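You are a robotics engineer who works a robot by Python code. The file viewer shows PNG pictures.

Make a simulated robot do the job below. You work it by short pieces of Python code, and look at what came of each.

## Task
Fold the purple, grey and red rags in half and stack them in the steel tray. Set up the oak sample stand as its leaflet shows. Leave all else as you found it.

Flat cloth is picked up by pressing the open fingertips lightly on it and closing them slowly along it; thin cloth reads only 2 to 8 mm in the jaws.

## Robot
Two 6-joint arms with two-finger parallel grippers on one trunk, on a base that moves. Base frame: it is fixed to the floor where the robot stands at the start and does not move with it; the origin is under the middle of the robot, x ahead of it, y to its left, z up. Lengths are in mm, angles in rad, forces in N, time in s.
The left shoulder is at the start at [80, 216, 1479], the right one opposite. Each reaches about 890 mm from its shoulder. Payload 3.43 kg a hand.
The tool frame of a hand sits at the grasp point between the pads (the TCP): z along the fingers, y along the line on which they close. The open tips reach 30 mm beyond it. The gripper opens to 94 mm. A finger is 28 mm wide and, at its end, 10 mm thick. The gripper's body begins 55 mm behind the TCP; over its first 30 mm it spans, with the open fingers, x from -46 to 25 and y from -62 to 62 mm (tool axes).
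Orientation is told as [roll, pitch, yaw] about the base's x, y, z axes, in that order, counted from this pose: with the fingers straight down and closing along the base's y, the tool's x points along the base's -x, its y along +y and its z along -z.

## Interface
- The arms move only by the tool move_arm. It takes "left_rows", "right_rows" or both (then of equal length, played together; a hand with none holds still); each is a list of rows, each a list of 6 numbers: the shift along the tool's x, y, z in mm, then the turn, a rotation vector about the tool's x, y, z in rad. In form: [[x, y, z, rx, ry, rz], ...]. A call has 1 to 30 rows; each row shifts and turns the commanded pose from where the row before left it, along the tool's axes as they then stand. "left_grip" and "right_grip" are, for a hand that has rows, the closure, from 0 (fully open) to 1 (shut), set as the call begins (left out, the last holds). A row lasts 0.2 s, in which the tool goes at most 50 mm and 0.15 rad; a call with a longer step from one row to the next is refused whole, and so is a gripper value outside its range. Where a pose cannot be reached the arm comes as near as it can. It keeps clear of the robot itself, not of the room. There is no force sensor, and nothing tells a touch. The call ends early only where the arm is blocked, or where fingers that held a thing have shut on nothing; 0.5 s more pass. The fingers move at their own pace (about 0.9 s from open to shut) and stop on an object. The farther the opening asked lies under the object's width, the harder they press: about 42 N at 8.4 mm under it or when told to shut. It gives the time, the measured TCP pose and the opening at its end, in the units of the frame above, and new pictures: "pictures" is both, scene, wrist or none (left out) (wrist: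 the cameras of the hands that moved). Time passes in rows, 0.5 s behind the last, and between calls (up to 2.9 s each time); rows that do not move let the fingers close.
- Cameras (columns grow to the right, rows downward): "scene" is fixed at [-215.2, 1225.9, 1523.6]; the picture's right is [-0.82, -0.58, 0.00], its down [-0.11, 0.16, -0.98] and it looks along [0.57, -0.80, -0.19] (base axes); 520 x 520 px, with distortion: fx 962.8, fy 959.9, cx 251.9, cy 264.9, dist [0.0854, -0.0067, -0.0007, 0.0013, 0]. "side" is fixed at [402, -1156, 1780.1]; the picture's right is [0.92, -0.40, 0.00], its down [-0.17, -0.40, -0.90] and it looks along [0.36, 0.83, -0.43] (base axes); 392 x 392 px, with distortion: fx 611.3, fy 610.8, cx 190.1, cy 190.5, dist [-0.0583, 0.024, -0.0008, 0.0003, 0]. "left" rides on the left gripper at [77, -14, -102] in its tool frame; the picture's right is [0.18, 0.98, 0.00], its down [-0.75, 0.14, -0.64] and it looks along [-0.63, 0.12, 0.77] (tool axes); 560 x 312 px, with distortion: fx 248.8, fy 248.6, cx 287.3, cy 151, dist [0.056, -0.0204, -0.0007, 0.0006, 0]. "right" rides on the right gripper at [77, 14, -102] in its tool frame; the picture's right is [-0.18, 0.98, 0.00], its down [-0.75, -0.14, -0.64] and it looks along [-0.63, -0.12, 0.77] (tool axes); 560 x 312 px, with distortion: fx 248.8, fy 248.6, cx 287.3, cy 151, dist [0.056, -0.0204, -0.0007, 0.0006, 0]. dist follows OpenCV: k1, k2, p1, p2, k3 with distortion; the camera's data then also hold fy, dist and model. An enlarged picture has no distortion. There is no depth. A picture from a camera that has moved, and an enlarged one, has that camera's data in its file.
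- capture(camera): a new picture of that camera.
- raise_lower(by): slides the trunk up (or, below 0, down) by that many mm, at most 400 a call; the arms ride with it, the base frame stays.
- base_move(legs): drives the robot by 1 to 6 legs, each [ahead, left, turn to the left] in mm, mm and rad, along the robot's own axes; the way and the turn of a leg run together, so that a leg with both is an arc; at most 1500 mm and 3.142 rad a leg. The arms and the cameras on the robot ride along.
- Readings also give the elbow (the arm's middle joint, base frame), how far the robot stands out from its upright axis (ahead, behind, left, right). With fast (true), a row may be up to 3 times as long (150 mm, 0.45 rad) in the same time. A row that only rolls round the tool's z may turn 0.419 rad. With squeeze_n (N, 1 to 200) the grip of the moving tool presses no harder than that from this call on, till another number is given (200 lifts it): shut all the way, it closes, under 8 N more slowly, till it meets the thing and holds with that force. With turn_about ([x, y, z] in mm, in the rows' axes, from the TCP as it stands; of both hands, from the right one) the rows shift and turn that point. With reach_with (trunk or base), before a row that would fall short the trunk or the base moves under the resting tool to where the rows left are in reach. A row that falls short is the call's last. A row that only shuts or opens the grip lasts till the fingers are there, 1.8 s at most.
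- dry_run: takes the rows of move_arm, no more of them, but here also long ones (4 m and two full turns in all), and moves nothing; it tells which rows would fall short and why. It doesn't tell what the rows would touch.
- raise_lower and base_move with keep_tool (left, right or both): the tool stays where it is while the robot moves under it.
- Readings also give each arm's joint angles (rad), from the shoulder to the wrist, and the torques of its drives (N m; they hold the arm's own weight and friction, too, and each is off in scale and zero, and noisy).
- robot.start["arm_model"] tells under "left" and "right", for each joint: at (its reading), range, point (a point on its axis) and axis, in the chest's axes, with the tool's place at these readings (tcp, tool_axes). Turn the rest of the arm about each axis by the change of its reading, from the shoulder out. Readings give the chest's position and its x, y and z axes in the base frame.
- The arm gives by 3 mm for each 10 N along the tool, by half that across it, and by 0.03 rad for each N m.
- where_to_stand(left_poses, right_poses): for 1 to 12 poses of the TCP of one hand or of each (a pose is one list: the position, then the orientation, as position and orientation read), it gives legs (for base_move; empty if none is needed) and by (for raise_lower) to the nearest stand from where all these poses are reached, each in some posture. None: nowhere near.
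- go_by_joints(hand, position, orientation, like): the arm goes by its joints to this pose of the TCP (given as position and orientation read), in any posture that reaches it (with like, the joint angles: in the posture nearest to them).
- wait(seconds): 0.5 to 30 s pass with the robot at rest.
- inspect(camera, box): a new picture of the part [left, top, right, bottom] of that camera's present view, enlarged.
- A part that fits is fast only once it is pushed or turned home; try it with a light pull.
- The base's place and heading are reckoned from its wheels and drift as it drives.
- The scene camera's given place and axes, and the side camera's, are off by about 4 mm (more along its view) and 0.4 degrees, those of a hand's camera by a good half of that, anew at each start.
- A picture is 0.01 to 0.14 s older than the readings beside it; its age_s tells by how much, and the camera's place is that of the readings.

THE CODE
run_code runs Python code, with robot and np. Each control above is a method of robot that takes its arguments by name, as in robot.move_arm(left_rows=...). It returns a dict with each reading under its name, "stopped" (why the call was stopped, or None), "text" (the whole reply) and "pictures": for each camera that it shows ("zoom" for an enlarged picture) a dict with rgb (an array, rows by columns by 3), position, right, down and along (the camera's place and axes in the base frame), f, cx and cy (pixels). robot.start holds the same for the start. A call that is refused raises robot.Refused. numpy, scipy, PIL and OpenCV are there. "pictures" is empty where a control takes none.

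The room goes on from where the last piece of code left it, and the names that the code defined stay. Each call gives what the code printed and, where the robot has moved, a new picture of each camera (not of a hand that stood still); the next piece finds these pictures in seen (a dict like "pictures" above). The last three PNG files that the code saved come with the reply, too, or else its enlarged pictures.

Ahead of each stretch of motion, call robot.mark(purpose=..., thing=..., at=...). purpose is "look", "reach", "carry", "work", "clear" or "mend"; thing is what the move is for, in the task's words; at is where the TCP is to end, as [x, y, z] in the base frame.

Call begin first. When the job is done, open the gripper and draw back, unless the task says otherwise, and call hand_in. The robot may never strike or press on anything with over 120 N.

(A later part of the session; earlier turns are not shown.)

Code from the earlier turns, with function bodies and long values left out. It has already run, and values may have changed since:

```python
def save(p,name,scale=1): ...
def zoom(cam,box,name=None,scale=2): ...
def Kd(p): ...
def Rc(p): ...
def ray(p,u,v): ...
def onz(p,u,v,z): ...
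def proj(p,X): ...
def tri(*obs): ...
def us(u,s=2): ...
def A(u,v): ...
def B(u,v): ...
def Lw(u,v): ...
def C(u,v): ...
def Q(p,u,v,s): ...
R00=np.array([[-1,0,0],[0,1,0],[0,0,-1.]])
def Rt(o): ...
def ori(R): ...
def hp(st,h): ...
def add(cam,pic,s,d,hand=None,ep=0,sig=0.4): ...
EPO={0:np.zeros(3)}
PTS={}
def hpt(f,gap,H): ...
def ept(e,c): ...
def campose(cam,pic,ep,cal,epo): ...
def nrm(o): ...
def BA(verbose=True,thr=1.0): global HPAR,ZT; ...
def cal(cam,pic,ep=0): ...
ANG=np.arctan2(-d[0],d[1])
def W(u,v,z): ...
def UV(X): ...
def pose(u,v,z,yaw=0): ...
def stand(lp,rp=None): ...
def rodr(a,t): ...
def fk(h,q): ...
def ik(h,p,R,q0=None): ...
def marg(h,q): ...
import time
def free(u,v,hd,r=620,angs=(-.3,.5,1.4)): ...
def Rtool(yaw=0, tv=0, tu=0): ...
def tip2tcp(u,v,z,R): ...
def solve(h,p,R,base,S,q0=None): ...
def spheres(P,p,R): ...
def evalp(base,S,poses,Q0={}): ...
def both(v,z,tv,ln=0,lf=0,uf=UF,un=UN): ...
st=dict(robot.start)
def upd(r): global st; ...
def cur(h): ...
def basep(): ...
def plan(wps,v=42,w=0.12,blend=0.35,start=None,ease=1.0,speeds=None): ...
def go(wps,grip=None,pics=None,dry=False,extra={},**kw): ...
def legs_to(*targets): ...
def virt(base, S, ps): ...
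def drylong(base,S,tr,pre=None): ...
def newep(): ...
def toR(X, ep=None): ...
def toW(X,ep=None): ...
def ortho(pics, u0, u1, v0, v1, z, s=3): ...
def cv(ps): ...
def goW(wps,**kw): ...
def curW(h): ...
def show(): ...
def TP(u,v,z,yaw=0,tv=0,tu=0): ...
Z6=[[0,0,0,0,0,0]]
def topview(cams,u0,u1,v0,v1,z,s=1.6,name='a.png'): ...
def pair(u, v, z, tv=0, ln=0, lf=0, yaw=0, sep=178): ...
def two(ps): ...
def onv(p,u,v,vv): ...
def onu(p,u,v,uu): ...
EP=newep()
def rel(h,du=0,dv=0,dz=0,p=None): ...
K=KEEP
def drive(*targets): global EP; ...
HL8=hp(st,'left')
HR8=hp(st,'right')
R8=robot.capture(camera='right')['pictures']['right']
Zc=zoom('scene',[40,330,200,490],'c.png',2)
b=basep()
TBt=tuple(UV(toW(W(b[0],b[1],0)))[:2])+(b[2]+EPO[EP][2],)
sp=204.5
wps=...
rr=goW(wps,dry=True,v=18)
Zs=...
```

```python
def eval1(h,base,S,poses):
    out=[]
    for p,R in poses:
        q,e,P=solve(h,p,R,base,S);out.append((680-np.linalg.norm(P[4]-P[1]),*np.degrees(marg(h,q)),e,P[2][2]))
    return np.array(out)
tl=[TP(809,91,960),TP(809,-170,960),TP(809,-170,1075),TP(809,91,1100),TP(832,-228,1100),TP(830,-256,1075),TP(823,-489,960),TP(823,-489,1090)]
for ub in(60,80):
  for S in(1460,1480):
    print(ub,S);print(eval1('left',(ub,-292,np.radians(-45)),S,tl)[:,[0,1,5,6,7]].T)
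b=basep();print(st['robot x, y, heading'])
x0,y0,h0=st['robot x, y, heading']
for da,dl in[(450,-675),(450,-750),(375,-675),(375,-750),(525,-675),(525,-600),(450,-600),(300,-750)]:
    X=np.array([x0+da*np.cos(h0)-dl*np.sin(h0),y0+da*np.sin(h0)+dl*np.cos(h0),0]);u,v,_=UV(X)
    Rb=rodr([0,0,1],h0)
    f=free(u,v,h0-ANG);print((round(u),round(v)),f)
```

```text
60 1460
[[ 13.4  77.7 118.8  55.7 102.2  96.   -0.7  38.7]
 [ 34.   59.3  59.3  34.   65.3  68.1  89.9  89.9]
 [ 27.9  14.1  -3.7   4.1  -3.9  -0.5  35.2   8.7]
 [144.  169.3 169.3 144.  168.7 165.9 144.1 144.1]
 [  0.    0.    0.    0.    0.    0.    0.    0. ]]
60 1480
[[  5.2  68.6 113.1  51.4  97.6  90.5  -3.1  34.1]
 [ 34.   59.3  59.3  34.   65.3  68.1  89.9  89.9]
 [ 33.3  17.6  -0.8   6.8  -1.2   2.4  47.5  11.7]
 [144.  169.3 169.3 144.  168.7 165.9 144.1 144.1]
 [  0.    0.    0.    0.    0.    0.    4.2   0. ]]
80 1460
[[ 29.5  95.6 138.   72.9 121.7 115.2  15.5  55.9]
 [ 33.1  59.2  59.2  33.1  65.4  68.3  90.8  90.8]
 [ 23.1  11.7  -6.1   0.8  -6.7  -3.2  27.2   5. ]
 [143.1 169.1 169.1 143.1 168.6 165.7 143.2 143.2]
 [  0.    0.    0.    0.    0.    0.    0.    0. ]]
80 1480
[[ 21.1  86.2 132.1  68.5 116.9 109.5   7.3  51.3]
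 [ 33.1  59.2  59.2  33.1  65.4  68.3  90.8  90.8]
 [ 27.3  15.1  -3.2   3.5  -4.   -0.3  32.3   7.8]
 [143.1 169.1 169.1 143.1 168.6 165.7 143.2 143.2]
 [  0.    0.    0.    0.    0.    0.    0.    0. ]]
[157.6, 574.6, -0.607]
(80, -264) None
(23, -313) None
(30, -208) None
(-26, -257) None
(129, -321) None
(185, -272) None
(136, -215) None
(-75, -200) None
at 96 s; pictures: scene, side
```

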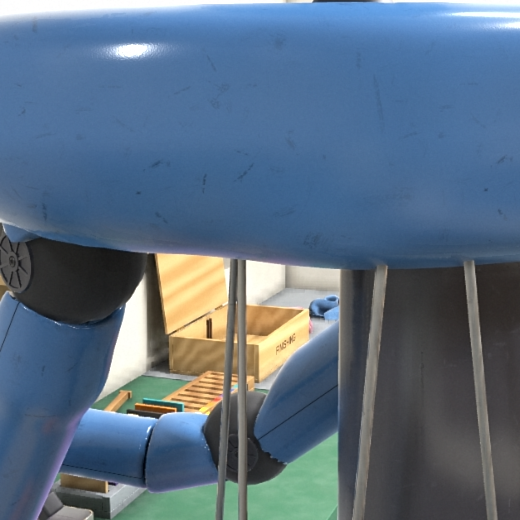

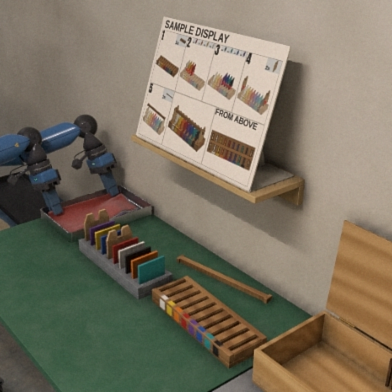

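```python
for ln in(15,20):
  tl=[TP(*p,0,0,-ln) for p in[(809,91,960),(809,-170,960),(809,-170,1075),(809,91,1100),(832,-228,1100),(830,-256,1075),(823,-489,960),(823,-489,1090)]]
  tl+=[TP(970,-250,903,15),TP(880,-270,930,10),TP(828,-358,1040,-2),TP(828,-358,988,-2)]
  for ub in(150,180):
    for S in(1470,):
      print(ln,ub,S);print(eval1('left',(ub,-292,np.radians(-45)),S,tl)[:,[0,5,6,7]].T)
for r_ in(560,590,605):
    print(r_,[free(u,v,np.radians(-49),r_) for u,v in[(180,-290),(180,-100),(180,100)]])
```

```text
15 150 1470
[[119.6 197.9 255.1 175.6 242.3 232.5 106.6 158.4   2.7  71.5 146.6 125.5]
 [ 23.2  20.2   0.2   1.3  -2.4   1.7  24.6   4.3  50.5  19.3  -2.    6.2]
 [136.8 168.4 168.8 140.5 168.3 164.9 137.  140.3 151.9 153.9 154.9 154.9]
 [  0.    0.    0.    0.    0.    0.    0.    0.   19.7   0.    0.    0. ]]
15 180 1470
[[140.  221.8 282.4 198.4 270.5 259.8 127.3 181.2   8.4  97.  172.8 150.6]
 [ 21.   19.3  -1.5  -1.3  -4.6  -0.3  22.2   1.7  36.3  16.   -4.6   3.7]
 [135.  168.1 168.5 139.  168.1 164.4 135.3 138.8 151.7 153.4 153.7 153.7]
 [  0.    0.    0.    0.    0.    0.    0.    0.    0.    0.    0.    0. ]]
20 150 1470
[[129.8 209.8 270.4 188.7 258.6 247.9 117.  171.4   2.7  71.5 146.6 125.5]
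 [ 26.8  25.6   5.1   4.7   2.2   6.4  28.1   7.7  50.5  19.3  -2.    6.2]
 [135.5 168.2 168.7 140.4 168.3 164.8 135.7 140.1 151.9 153.9 154.9 154.9]
 [  0.    0.    0.    0.    0.    0.    0.    0.   19.7   0.    0.    0. ]]
20 180 1470
[[149.5 233.  297.2 210.9 286.4 274.8 137.  193.7   8.4  97.  172.8 150.6]
 [ 24.7  25.    3.7   2.3   0.2   4.7  25.8   5.1  36.3  16.   -4.6   3.7]
 [133.6 167.9 168.5 139.  168.  164.3 133.9 138.7 151.7 153.4 153.7 153.7]
 [  0.    0.    0.    0.    0.    0.    0.    0.    0.    0.    0.    0. ]]
560 [None, None, None]
590 [None, None, None]
605 [None, None, None]
at 96 s; pictures: scene, side
```

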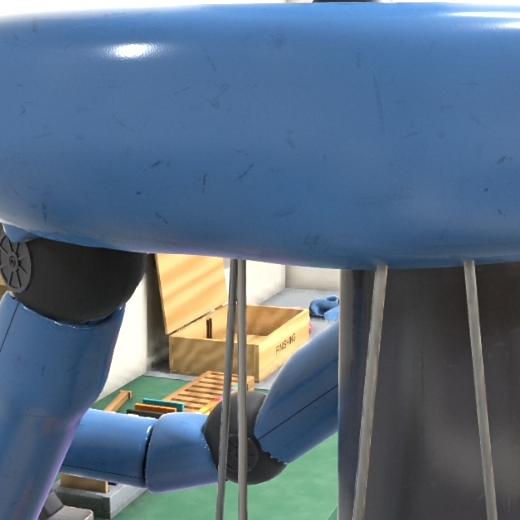

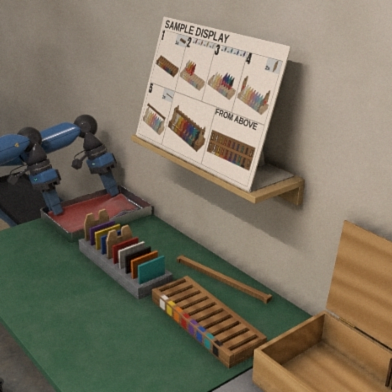

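```python
res_=[]
for ln in(15,20):
  tl=[TP(*p,0,0,-ln) for p in[(809,91,962),(809,20,1070),(809,-100,1070),(809,-170,1055),(830,-256,1060),(823,-489,962),(823,-489,1066)]]
  tl+=[TP(968,-250,902,15),TP(828,-358,1022,-2)]
  for ub in(150,170,190,210):
    for vb in(-170,-200,-230,-260,-290):
      for S in(1470,1490,1505):
        o=eval1('left',(ub,vb,np.radians(-45)),S,tl)
        res_.append((round(min(o[:,0].min()/3,o[:,5].min()),1) if o[:,7].max()<1 else -99,ln,ub,vb,S,o[:,0].min().round(),o[:,5].round(1)))
res_.sort(key=lambda t:-t[0])
for r_ in res_[:8]: print(r_)
```

```text
(np.float64(2.9), 15, 210, -230, 1505, np.float64(9.0), array([23.9,  4.7,  4.8,  7.6,  7.3, 28.2, 11.2, 39.8,  3.8]))
(np.float64(2.9), 20, 210, -230, 1505, np.float64(9.0), array([28.2,  9.7, 10.5, 13.4, 12.4, 31.1, 14.3, 39.8,  3.8]))
(np.float64(2.8), 15, 210, -260, 1505, np.float64(13.0), array([24.1,  4.9,  4.7,  7.6,  7.3, 26.8,  9.7, 38.1,  2.8]))
(np.float64(2.8), 20, 210, -260, 1505, np.float64(13.0), array([28.2,  9.6, 10.4, 13.5, 12.6, 30.1, 13.1, 38.1,  2.8]))
(np.float64(2.6), 20, 210, -200, 1490, np.float64(11.0), array([25.9,  7.1,  7.7, 10.3,  9.6, 30. , 13.5, 37.4,  2.6]))
(np.float64(1.9), 15, 210, -200, 1490, np.float64(11.0), array([21.2,  1.9,  1.9,  4.7,  4.8, 27.4, 10.7, 37.4,  2.6]))
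(np.float64(1.9), 15, 210, -290, 1505, np.float64(16.0), array([24.7,  5.2,  4.7,  7.6,  7.3, 25.8,  8.6, 37. ,  1.9]))
(np.float64(1.9), 20, 210, -290, 1505, np.float64(16.0), array([28.4,  9.6, 10.1, 13.5, 12.7, 29.4, 12.2, 37. ,  1.9]))
at 96 s; pictures: none, as the robot has not moved
```

```python
b=basep();TBt=tuple(UV(toW(W(b[0],b[1],0)))[:2])+(b[2]+EPO[EP][2],)
Rb=rodr([0,0,1],ANG+TBt[2]);c=W(TBt[0],TBt[1],0)
park=(c+Rb@np.array([490,-200,990.]),Rb@rodr([0,1,0],np.radians(-25))@R00)
wps={'left':[TP(999,310,952,0,20,-9),TP(965,335,978,0,8,-12),TP(915,380,975,0,2,-15),TP(872,420,965,0,0,-15)],
     'right':[TP(796,310,952,0,18,-9),TP(750,290,980,0,6,-12),TP(600,170,975,-25,0,-20),park]}
rr=goW(wps,dry=True,speeds=[12,30,42,42])
if 'every row' in rr['text']:
    robot.mark(purpose='clear',thing='red rag',at=[float(x) for x in toR(wps['left'][-1][0])])
    upd(robot.move_arm(left_rows=Z6,right_rows=Z6,left_grip=1-20/94,right_grip=1-22/94))
    r=goW(wps,speeds=[12,30,42,42]);show()
    zoom('side',[35,160,160,260],'a.png',2.5)
    topview(['left'],740,1050,130,360,913,2.4,'b.png')
```

```text
16 rows: every row is in reach
left tip [871.  419.1 964.6] rot [ -0.3 -15.1   0.4] gap 19.7 tq [0.23, 9.77, -0.53, 8.84, -0.13, 0.1, -0.09]
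right tip [460.2  10.9 963.1] rot [  0.1 -25.  -50.2] gap 22.3 tq [-0.11, 8.56, 0.91, 6.16, -0.04, 0.58, -0.13]
base [294.1 518.2] -48.91 S 1389.6 t 100.6 stopped None
at 101 s; pictures: scene, right, left, side, a.png, b.png
```

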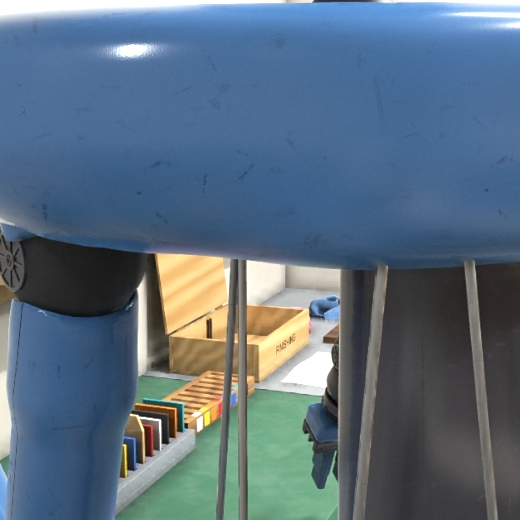

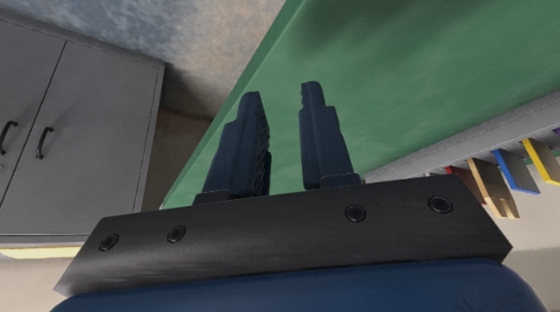

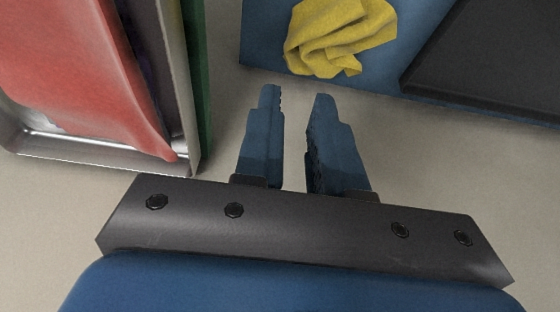

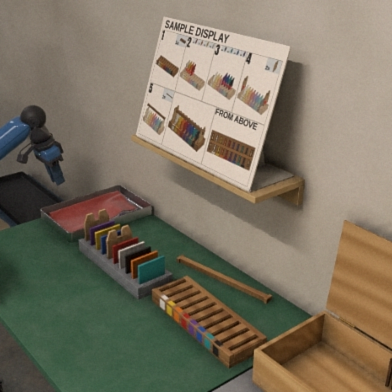

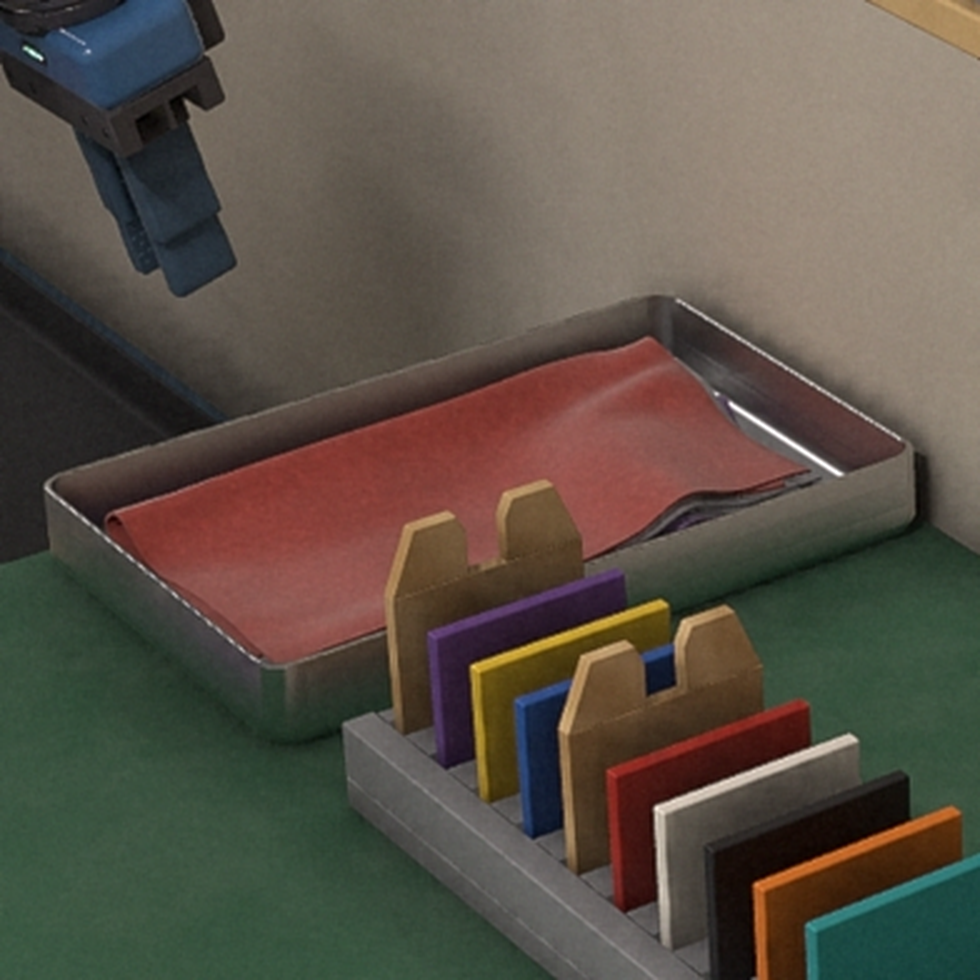

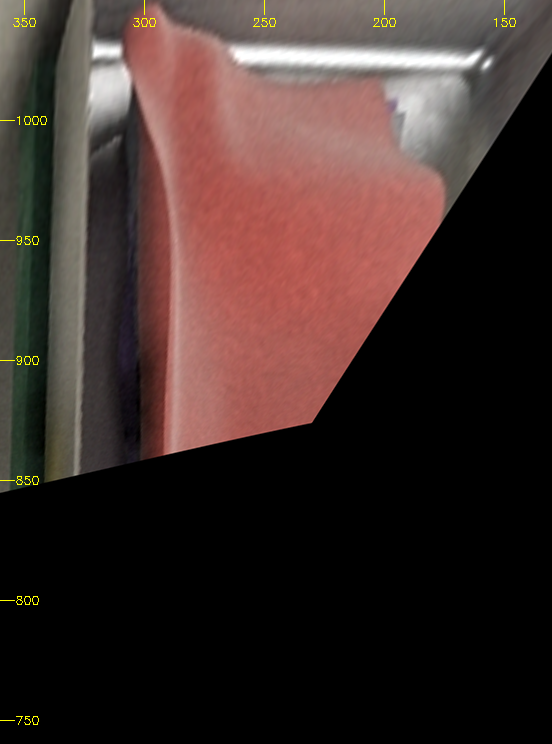

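```python
zl=cal('left',zoom('left',[0,0,230,180],'a.png',2),EP)
zs=cal('side',zoom('side',[35,190,100,245],'b.png',2.5))
zs2=cal('side',zoom('side',[95,180,160,235],'c.png',2.5))
for r_ in(560,605):
    print(r_,[free(u,v,np.radians(-49),r_) for u,v in[(212,-250),(230,-100),(250,100)]])
```

```text
560 [(array([ 236.3, -328.4]), np.float64(-48.9), 100.0), (array([ 300.1, -173.3]), np.float64(-48.9), 100.0), (array([265.2,  94.9]), np.float64(-48.9), 100.0)]
605 [None, (array([ 300.1, -173.3]), np.float64(-48.9), 100.0), (array([265.2,  94.9]), np.float64(-48.9), 0.0)]
at 101 s; pictures: scene, side, a.png, b.png, c.png
```

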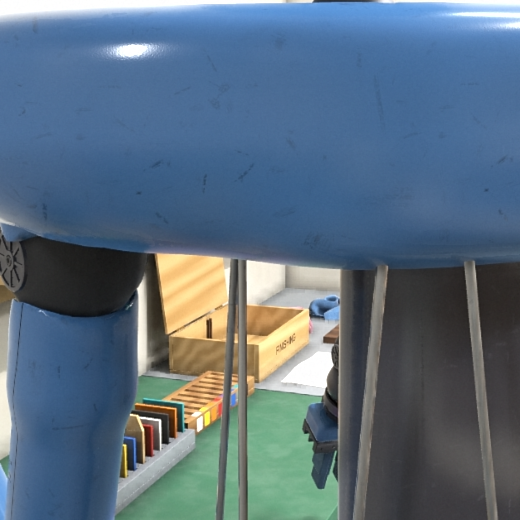

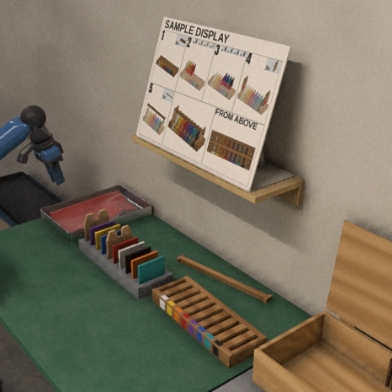

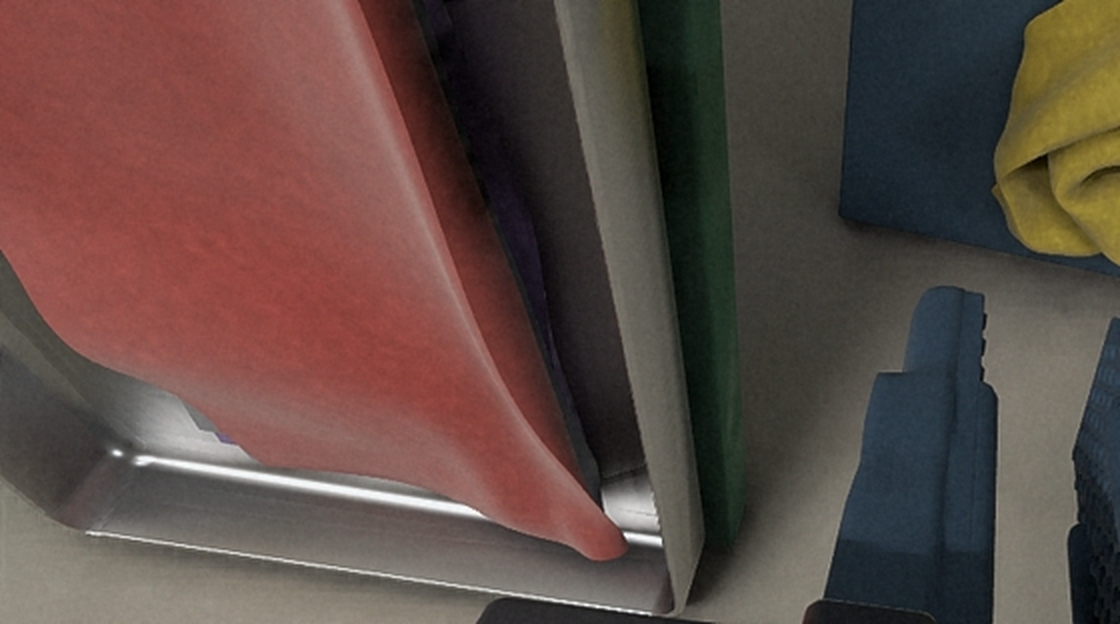

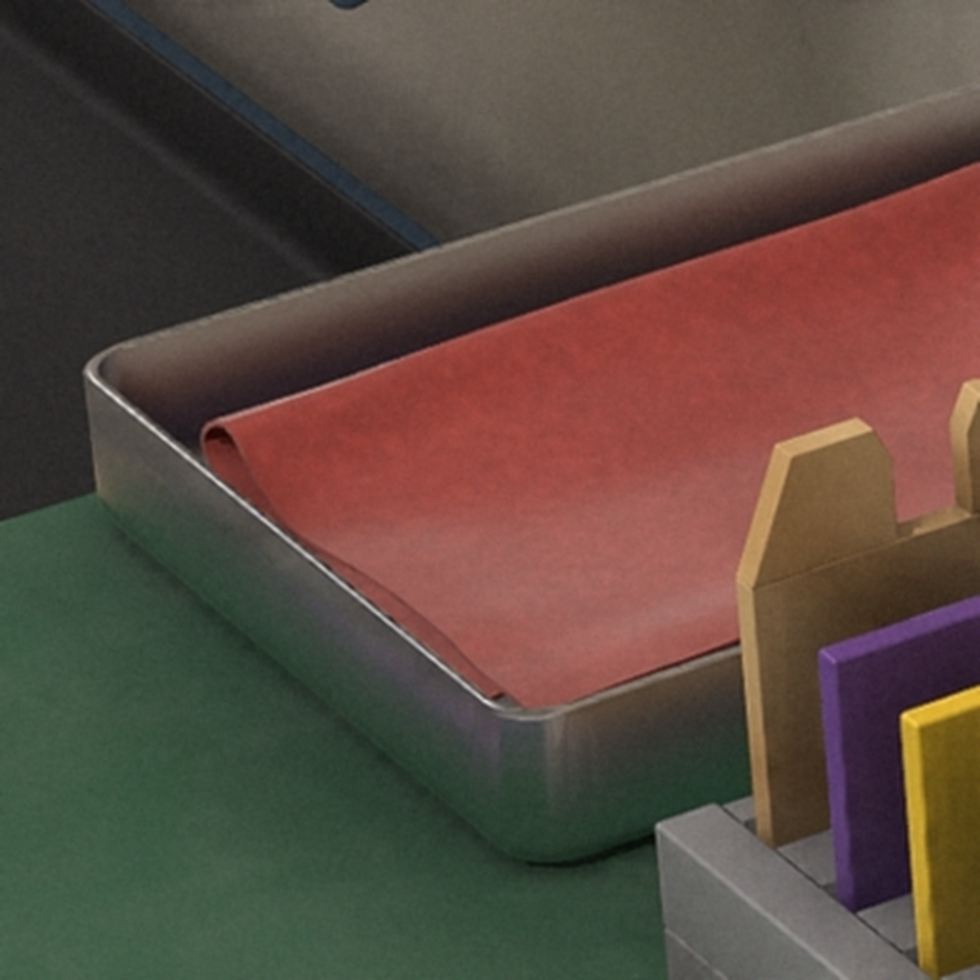

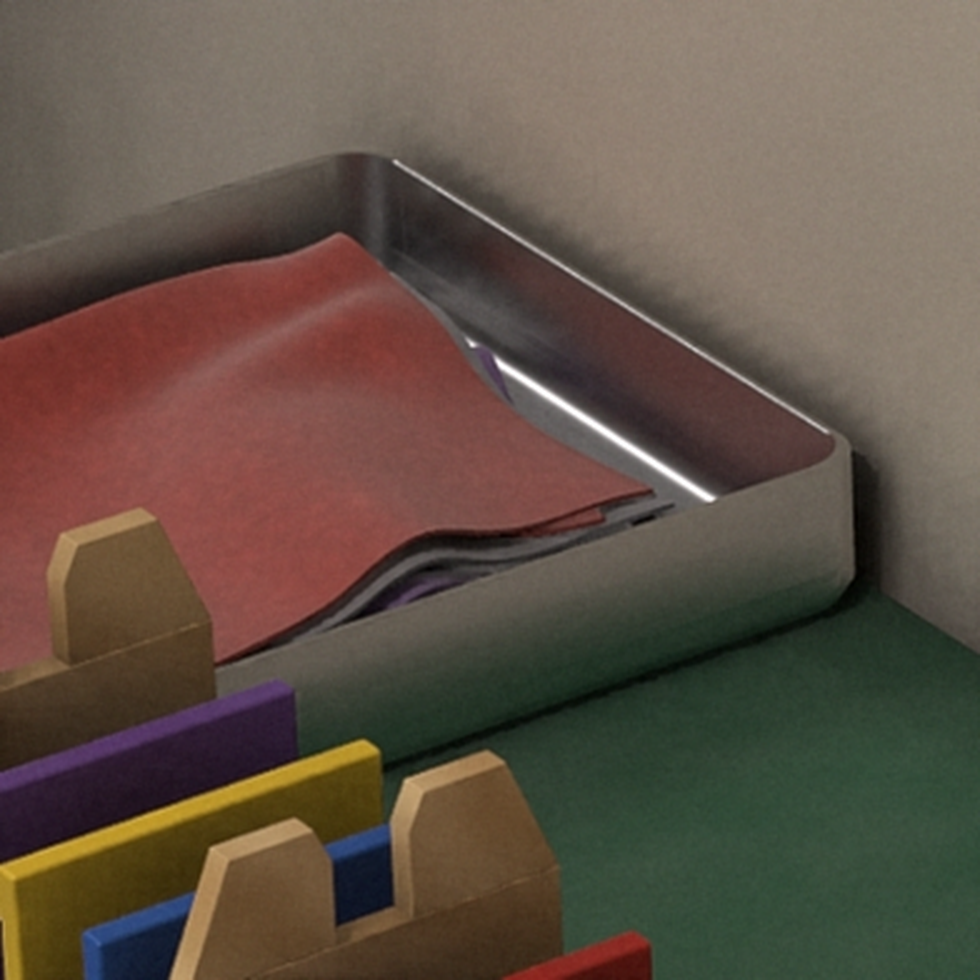

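```python
robot.mark(purpose='reach',thing='white sample tile',at=[float(x) for x in toR(TP(809,-83,962,0,0,-15)[0])])
upd(robot.raise_lower(by=110))
r=drive((212,-248,np.radians(-46)))
HL9=hp(st,'left')
L9=robot.capture(camera='left')['pictures']['left'];save(L9,'a.png',2)
Zc=zoom('scene',[150,260,270,380],'b.png',2)
Zs=zoom('side',[130,170,230,270],'c.png',2.5)
```

```text
left tip [ 807.8 -312.2 1074.5] rot [ -0.3 -15.1   4.9] gap 19.7 tq [-0.11, 9.11, -0.41, 8.75, -0.12, 0.23, -0.07]
right tip [ 431.1 -751.8 1073.7] rot [ -0.  -25.  -45.5] gap 22.3 tq [-0.52, 8.73, 0.72, 6.43, -0.04, 0.51, -0.06]
base [ 240.5 -263.6] -44.15 S 1499.5 t 107.7 stopped None
at 108 s; pictures: scene, right, left, side, a.png, b.png, c.png
```

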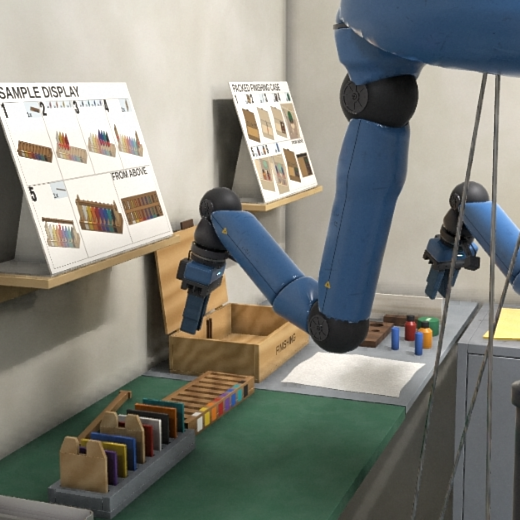

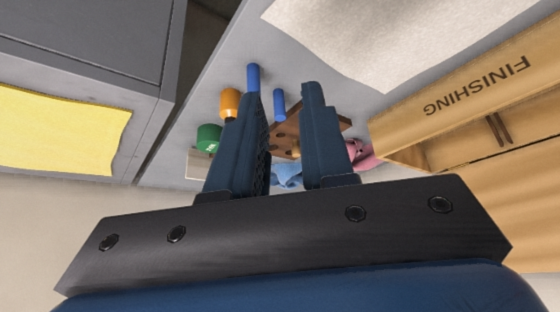

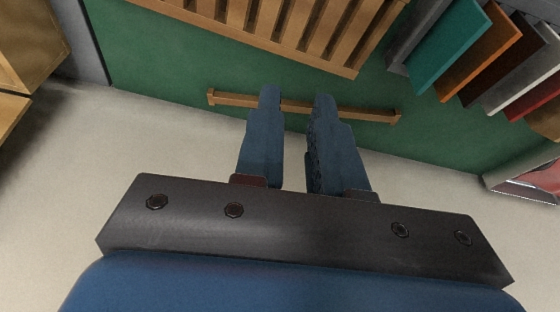

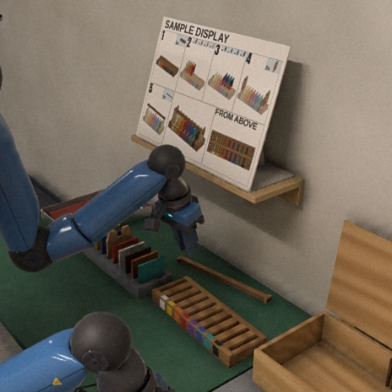

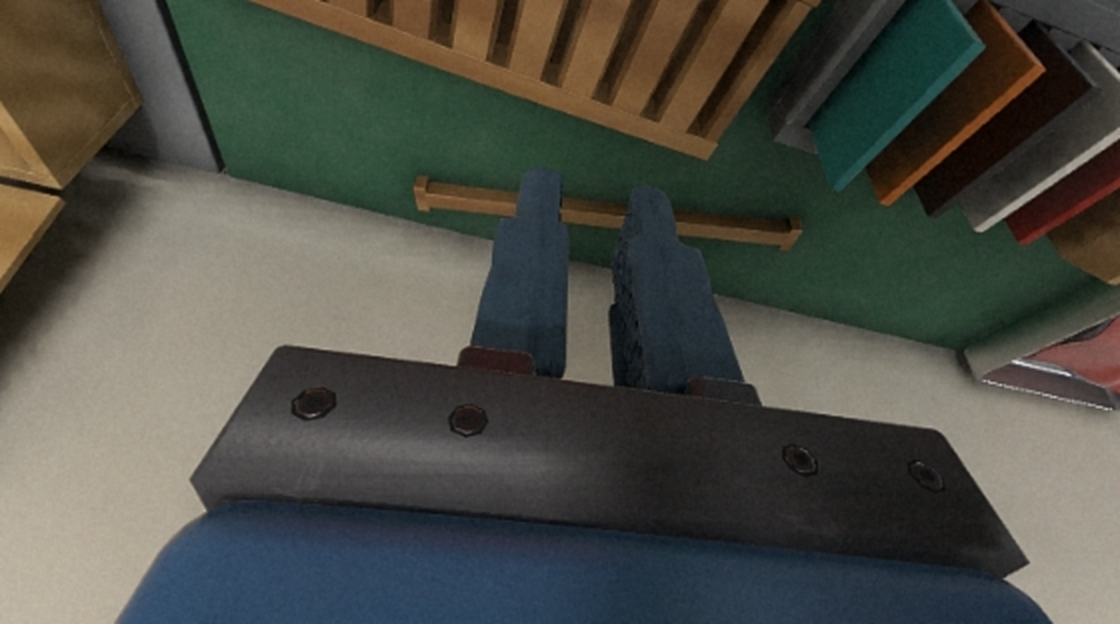

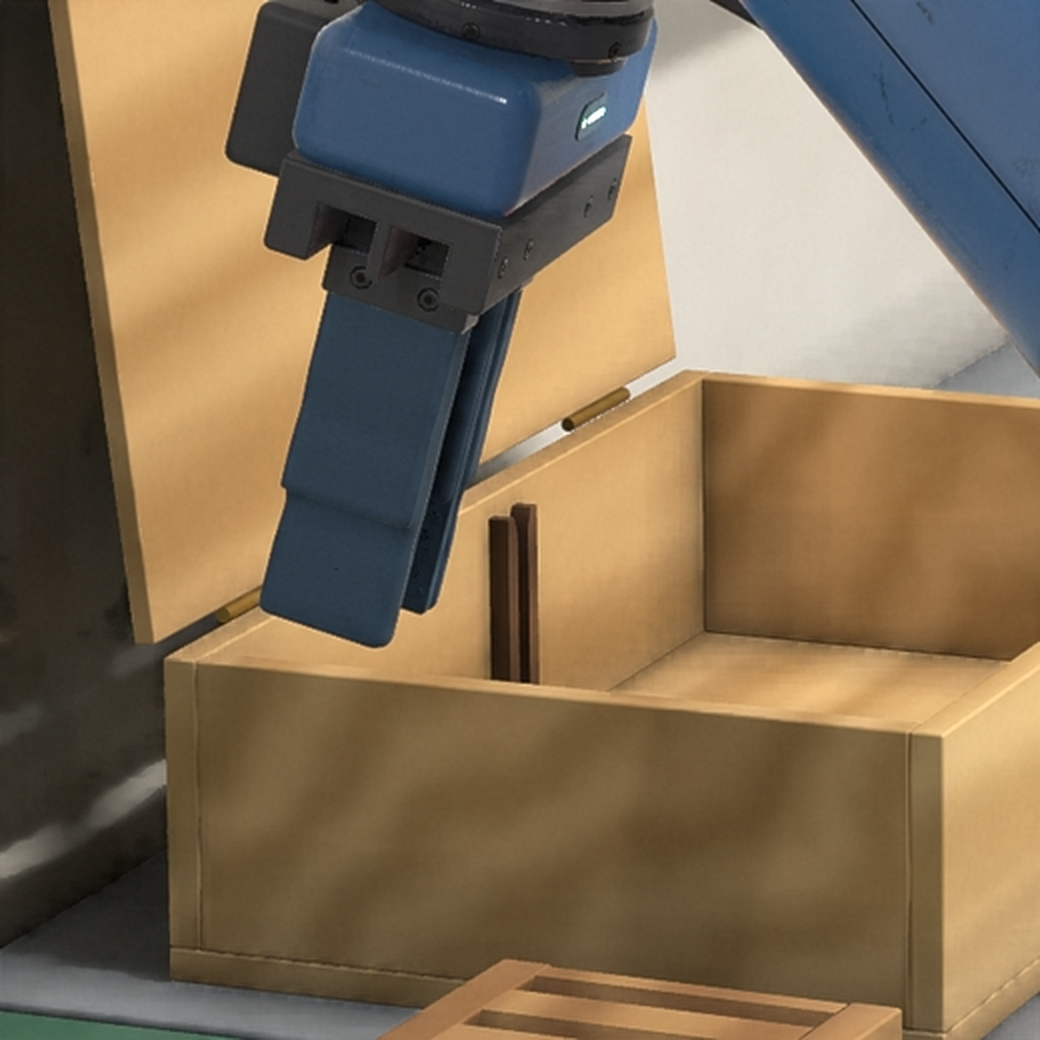

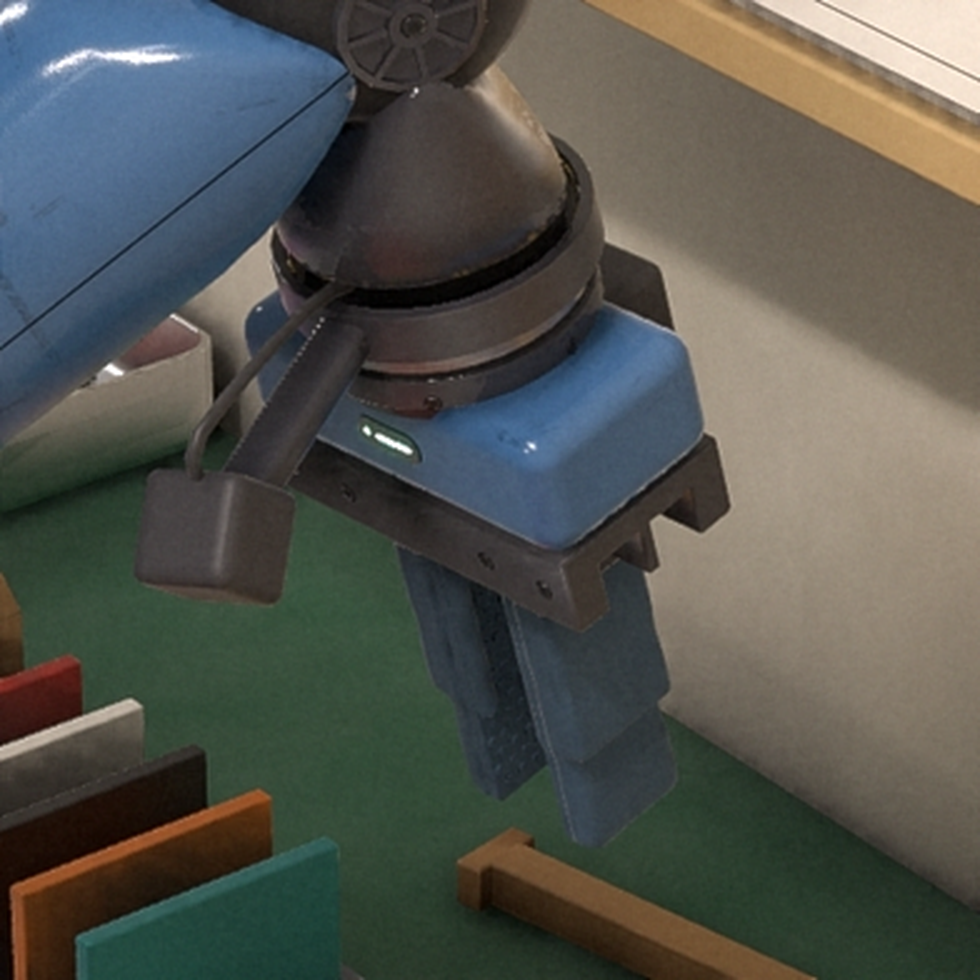

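```python
add('scene',Zc,2,{'f-+':(361,277),'f++':(428,299),'b+1':(504,267),'b+2':(528,249),'b-2':(589,206),'b-1':(612,189)},HL9,ep=EP,sig=.4)
add('side',Zs,2.5,{'b+2':(349,492),'b-2':(486,559),'b-1':(545,589)},HL9,ep=EP,sig=.5)
HR9=hp(st,'right')
La=zoom('left',[260,0,420,90],'a.png',2);Lb=zoom('left',[380,0,560,125],'b.png',2);Zr=zoom('scene',[405,215,495,305],'c.png',2)
```

```text
at 108 s; pictures: a.png, b.png, c.png
```

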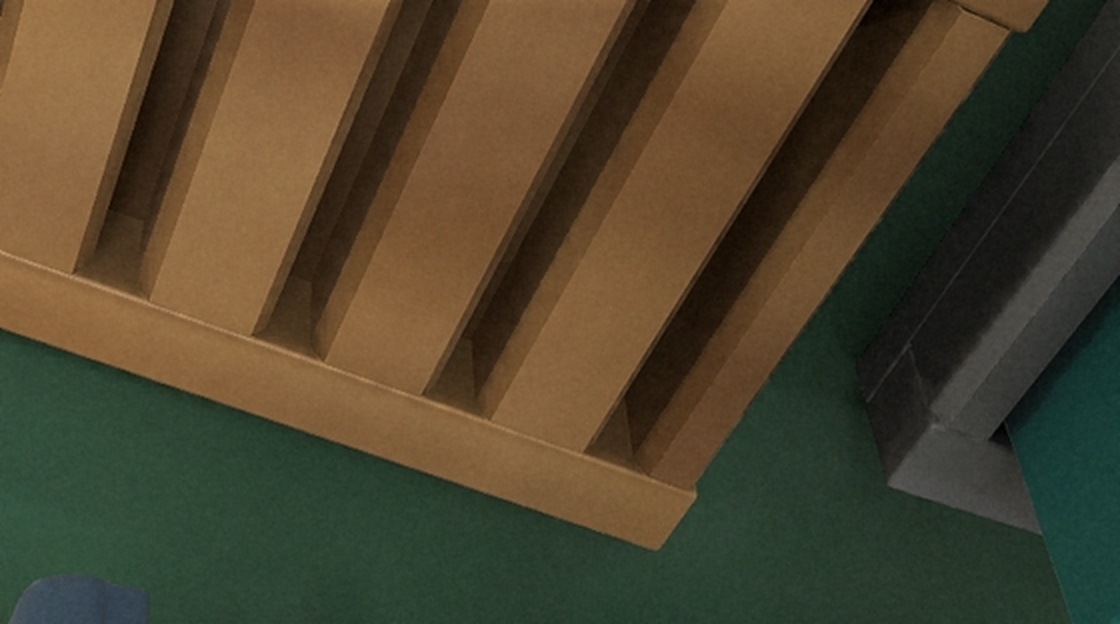

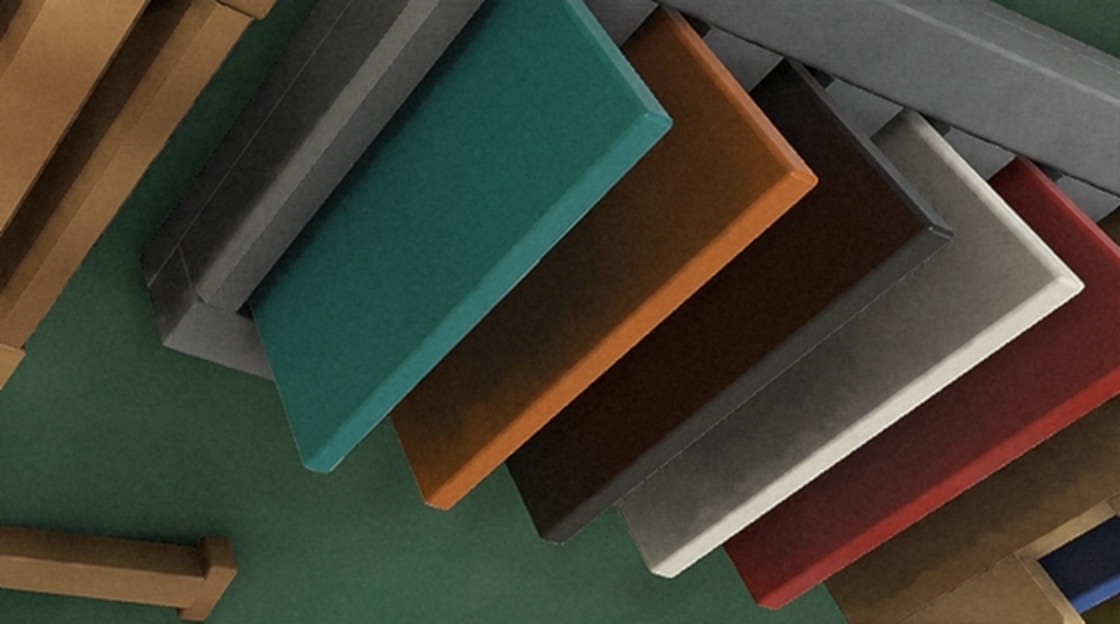

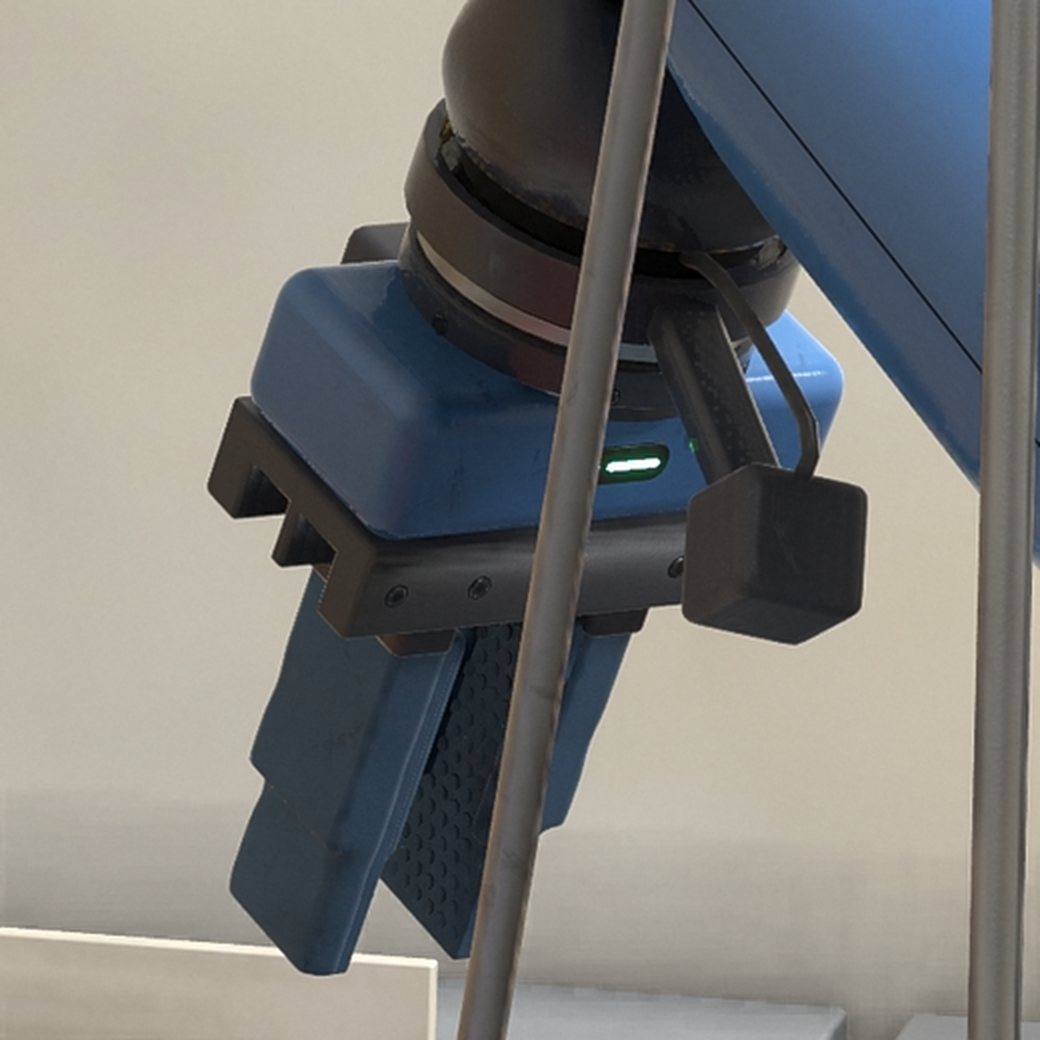

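```python
add('scene',Zr,2,{'b+1':(396,595),'b+2':(479,587),'b-2':(679,567)},HR9,ep=EP,sig=.7)
add('left',La,2,dict(W_s0R=(583,452),W_s0L=(650,476),W_s1R=(423,395),W_s1L=(491,422),W_s2R=(252,335),W_s2L=(324,361),W_s3R=(73,273),W_s3L=(149,301),W_oFL=(659,550),W_kFR=(889,485)),ep=EP,sig=.35)
add('side',K['sd_st1'],2.5,dict(W_s0R=(572,184),W_s0L=(533,153),W_s1R=(668,263),W_s1L=(629,229),W_s2R=(770,342),W_s2L=(728,307),W_s3R=(874,422),W_s3L=(830,388),W_oFL=(562,105)))
add('side',K['sd_rack2'],2.5,dict(W_kFR=(900,574),W_whNL=(147,248),W_whNR=(163,260),W_whFL=(496,117),W_whFR=(513,127),W_teNL=(417,457),W_teNR=(436,468),W_teFL=(771,314),W_teFR=(790,325)))
add('scene',K['sc_rack2'],2,dict(W_whNL=(568,411),W_whNR=(586,402),W_whFL=(93,350),W_whFR=(108,339),W_teNL=(833,220),W_teNR=(850,211),W_teFL=(378,163),W_teFR=(393,152)))
add('left',Lb,2,dict(W_whNL=(1083,286),W_whNR=(1061,277),W_whFL=(672,577),W_whFR=(652,572),W_teNL=(672,121),W_teNR=(648,110),W_teFL=(328,472),W_teFR=(305,467)),ep=EP,sig=.4)
t0=time.time();BA(thr=1.0);print(time.time()-t0);show()
for n in PTS:
    if n[:3] in('W_s','W_o','W_A','W_B') or n[:4] in('W_wh','W_te','W_kF','W_kN','W_wt'): print(n,UV(PTS[n]))
```

```text
rms 0.2906393076751629 ZT 900.7331939303033 H [ 24.   39.2  21.6 -64.    7.5  17.  -48.7  13.4]
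sd ZT 0.44333506184994276
scene [ 1.   2.4 -3.9] [0.14, -0.39, 0.27]
side [-2.6  3.2 -2. ] [0.02, 0.24, -0.13]
left [-3.5  0.1  0.3] [-0.07, -0.14, -0.24]
right [0.3 0.6 5.8] [0.05, 0.29, 0.05]
ep 1 [ 0.5 -3.6] -0.20243303751636216
ep 2 [-2.3 -6. ] -0.11034945699335101
ep 3 [-3.2 -4.2] 0.01628253979782686
ep 4 [-5.5 -7.9] 0.28626729553937325
ep 5 [-8.4 -5.6] 0.26094273653915506
ep 6 [-2.5  6.4] -1.170149331108299
ep 7 [-6.4 -2.9] 0.5018363846233208
   side T_rFL 0 [-1.  -0.1]
   right T_rNR 0 [0.  1.1]
   side b-1 2 [ 1.4 -0.9]
   left W_wBL 3 [1.5 0.5]
   left W_wBR 3 [-1.1  0.5]
   left W_wTR 3 [-1.6  0.8]
   left W_oNR 5 [-1.2  0.4]
   scene f-+ 5 [ 0.3 -1.1]
   side b+1 6 [ 0.2 -1. ]
   scene b-1 6 [1.1 0.1]
21.87535071372986
left tip [ 819.5 -304.1 1074.5] rot [ -0.3 -15.1   6.7] gap 19.7 tq [-0.11, 9.11, -0.41, 8.75, -0.12, 0.23, -0.07]
right tip [ 456.1 -754.8 1073.7] rot [  0.  -25.  -43.8] gap 22.3 tq [-0.52, 8.73, 0.72, 6.43, -0.04, 0.51, -0.06]
base [ 240.5 -263.6] -44.15 S 1499.5 t 107.7 stopped None
W_sFL [ 895.2   31.4 1229.1]
W_sFR [ 895.  -425.8 1228.7]
W_A1 [ 781.4   94.1 1009. ]
W_A2 [ 781.6   88.3 1008.9]
W_A3 [ 798.2   94.3 1008.8]
W_A4 [ 798.3   88.8 1008.8]
W_A5 [ 820.5   94.1 1009.1]
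W_A6 [ 820.3   88.7 1009.1]
W_A7 [ 837.2   94.4 1009.1]
W_A8 [ 837.3   88.9 1009.1]
W_As1 [771.6  94.3 985.2]
W_As2 [771.9  88.5 985.1]
W_B1 [ 781.4  -21.7 1009. ]
W_B2 [ 781.4  -27.4 1009.3]
W_B3 [ 798.5  -21.7 1009. ]
W_B4 [ 798.4  -27.  1009.1]
W_kNL [757.9 106.6 932.8]
W_kNR [ 758.6 -185.6  932.6]
W_kNRb [ 758.2 -185.5  899.4]
W_oFR [ 874.7 -505.9  933. ]
W_oNL [ 782.9 -209.8  932.4]
W_oNR [ 771.7 -501.9  932.6]
W_oNRb [ 771.9 -502.   898.9]
W_wtBL [ 792.9 -244.1  933.5]
W_wtBR [ 791.6 -265.8  933.7]
W_wtFL [ 782.  -243.9  933.4]
W_wtFR [ 781.3 -265.3  933.6]
W_kFR [ 862.6 -183.4  930.7]
W_oFL [ 886.1 -213.1  932.3]
W_s0L [ 873.  -221.9  932.3]
W_s0R [ 871.8 -234.8  933.1]
W_s1L [ 871.9 -251.   932.4]
W_s1R [ 870.8 -263.3  932.5]
W_s2L [ 870.1 -280.5  932.9]
W_s2R [ 869.6 -292.6  932.7]
W_s3L [ 869.1 -309.4  932.9]
W_s3R [ 868.5 -321.7  933. ]
W_teFL [ 847.2 -166.7  982.9]
W_teFR [ 847.5 -171.9  983. ]
W_teNL [ 772.1 -166.9  982.8]
W_teNR [ 772.  -172.   982.8]
W_whFL [847.3 -79.9 982.9]
W_whFR [847.6 -84.8 982.8]
W_whNL [772.  -80.2 983. ]
W_whNR [772.  -85.3 982.8]
at 108 s; pictures: none, as the robot has not moved
```

```python
RACK=dict(zip(['postA','purple','yellow','blue','postB','red','white','black','orange','teal'],91.4-28.98*np.arange(10)))
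RYAW=0.2;SYAW=-2.15;LN=-15;GZ=962.;GOFF=2.5
ST=dict(a=841.5,b0=-195.6,yaw=SYAW)
def slot(i):
    t=np.radians(ST['yaw']);a,b=ST['a'],ST['b0']-29*i
    return np.array([a*np.cos(t)-b*np.sin(t),a*np.sin(t)+b*np.cos(t)])
def rackp(n,z): return TP(809.65+GOFF,RACK[n],z,RYAW,0,LN)
print([slot(i) for i in range(10)])
wps={'left':[TP(812,-130,1035,1,0,LN),rackp('white',1015),rackp('white',993)]}
rr=goW(wps,dry=True,speeds=[42,30,15])
if 'every row' in rr['text']:
    robot.mark(purpose='reach',thing='white sample tile',at=[float(x) for x in toR(rackp('white',GZ)[0])])
    r=goW(wps,speeds=[42,30,15],grip={'left':15},extra=dict(squeeze_n=200));show()
    HLa=hp(st,'left');La=zoom('left',[180,0,420,134],'a.png',2)
    Zc=zoom('scene',[105,340,205,440],'b.png',2);Zs=zoom('side',[105,185,185,265],'c.png',2.5)
```

```text
[array([ 833.6, -227. ]), array([ 832.5, -256. ]), array([ 831.4, -285. ]), array([ 830.3, -314. ]), array([ 829.2, -343. ]), array([ 828.1, -371.9]), array([ 827. , -400.9]), array([ 826. , -429.9]), array([ 824.9, -458.9]), array([ 823.8, -487.8])]
9 rows: every row is in reach
left tip [812.3 -83.5 992.8] rot [ -0.  -14.8   0.2] gap 14.6 tq [-0.32, 7.0, -0.5, 9.6, -0.07, 0.22, -0.05]
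right tip [ 456.2 -756.4 1073.2] rot [  0.  -25.  -43.8] gap 22.3 tq [-0.14, 9.17, 1.0, 6.35, 0.05, 0.49, -0.05]
base [ 240.5 -264. ] -44.15 S 1499.5 t 109.8 stopped None
at 110 s; pictures: scene, left, side, a.png, b.png, c.png
```

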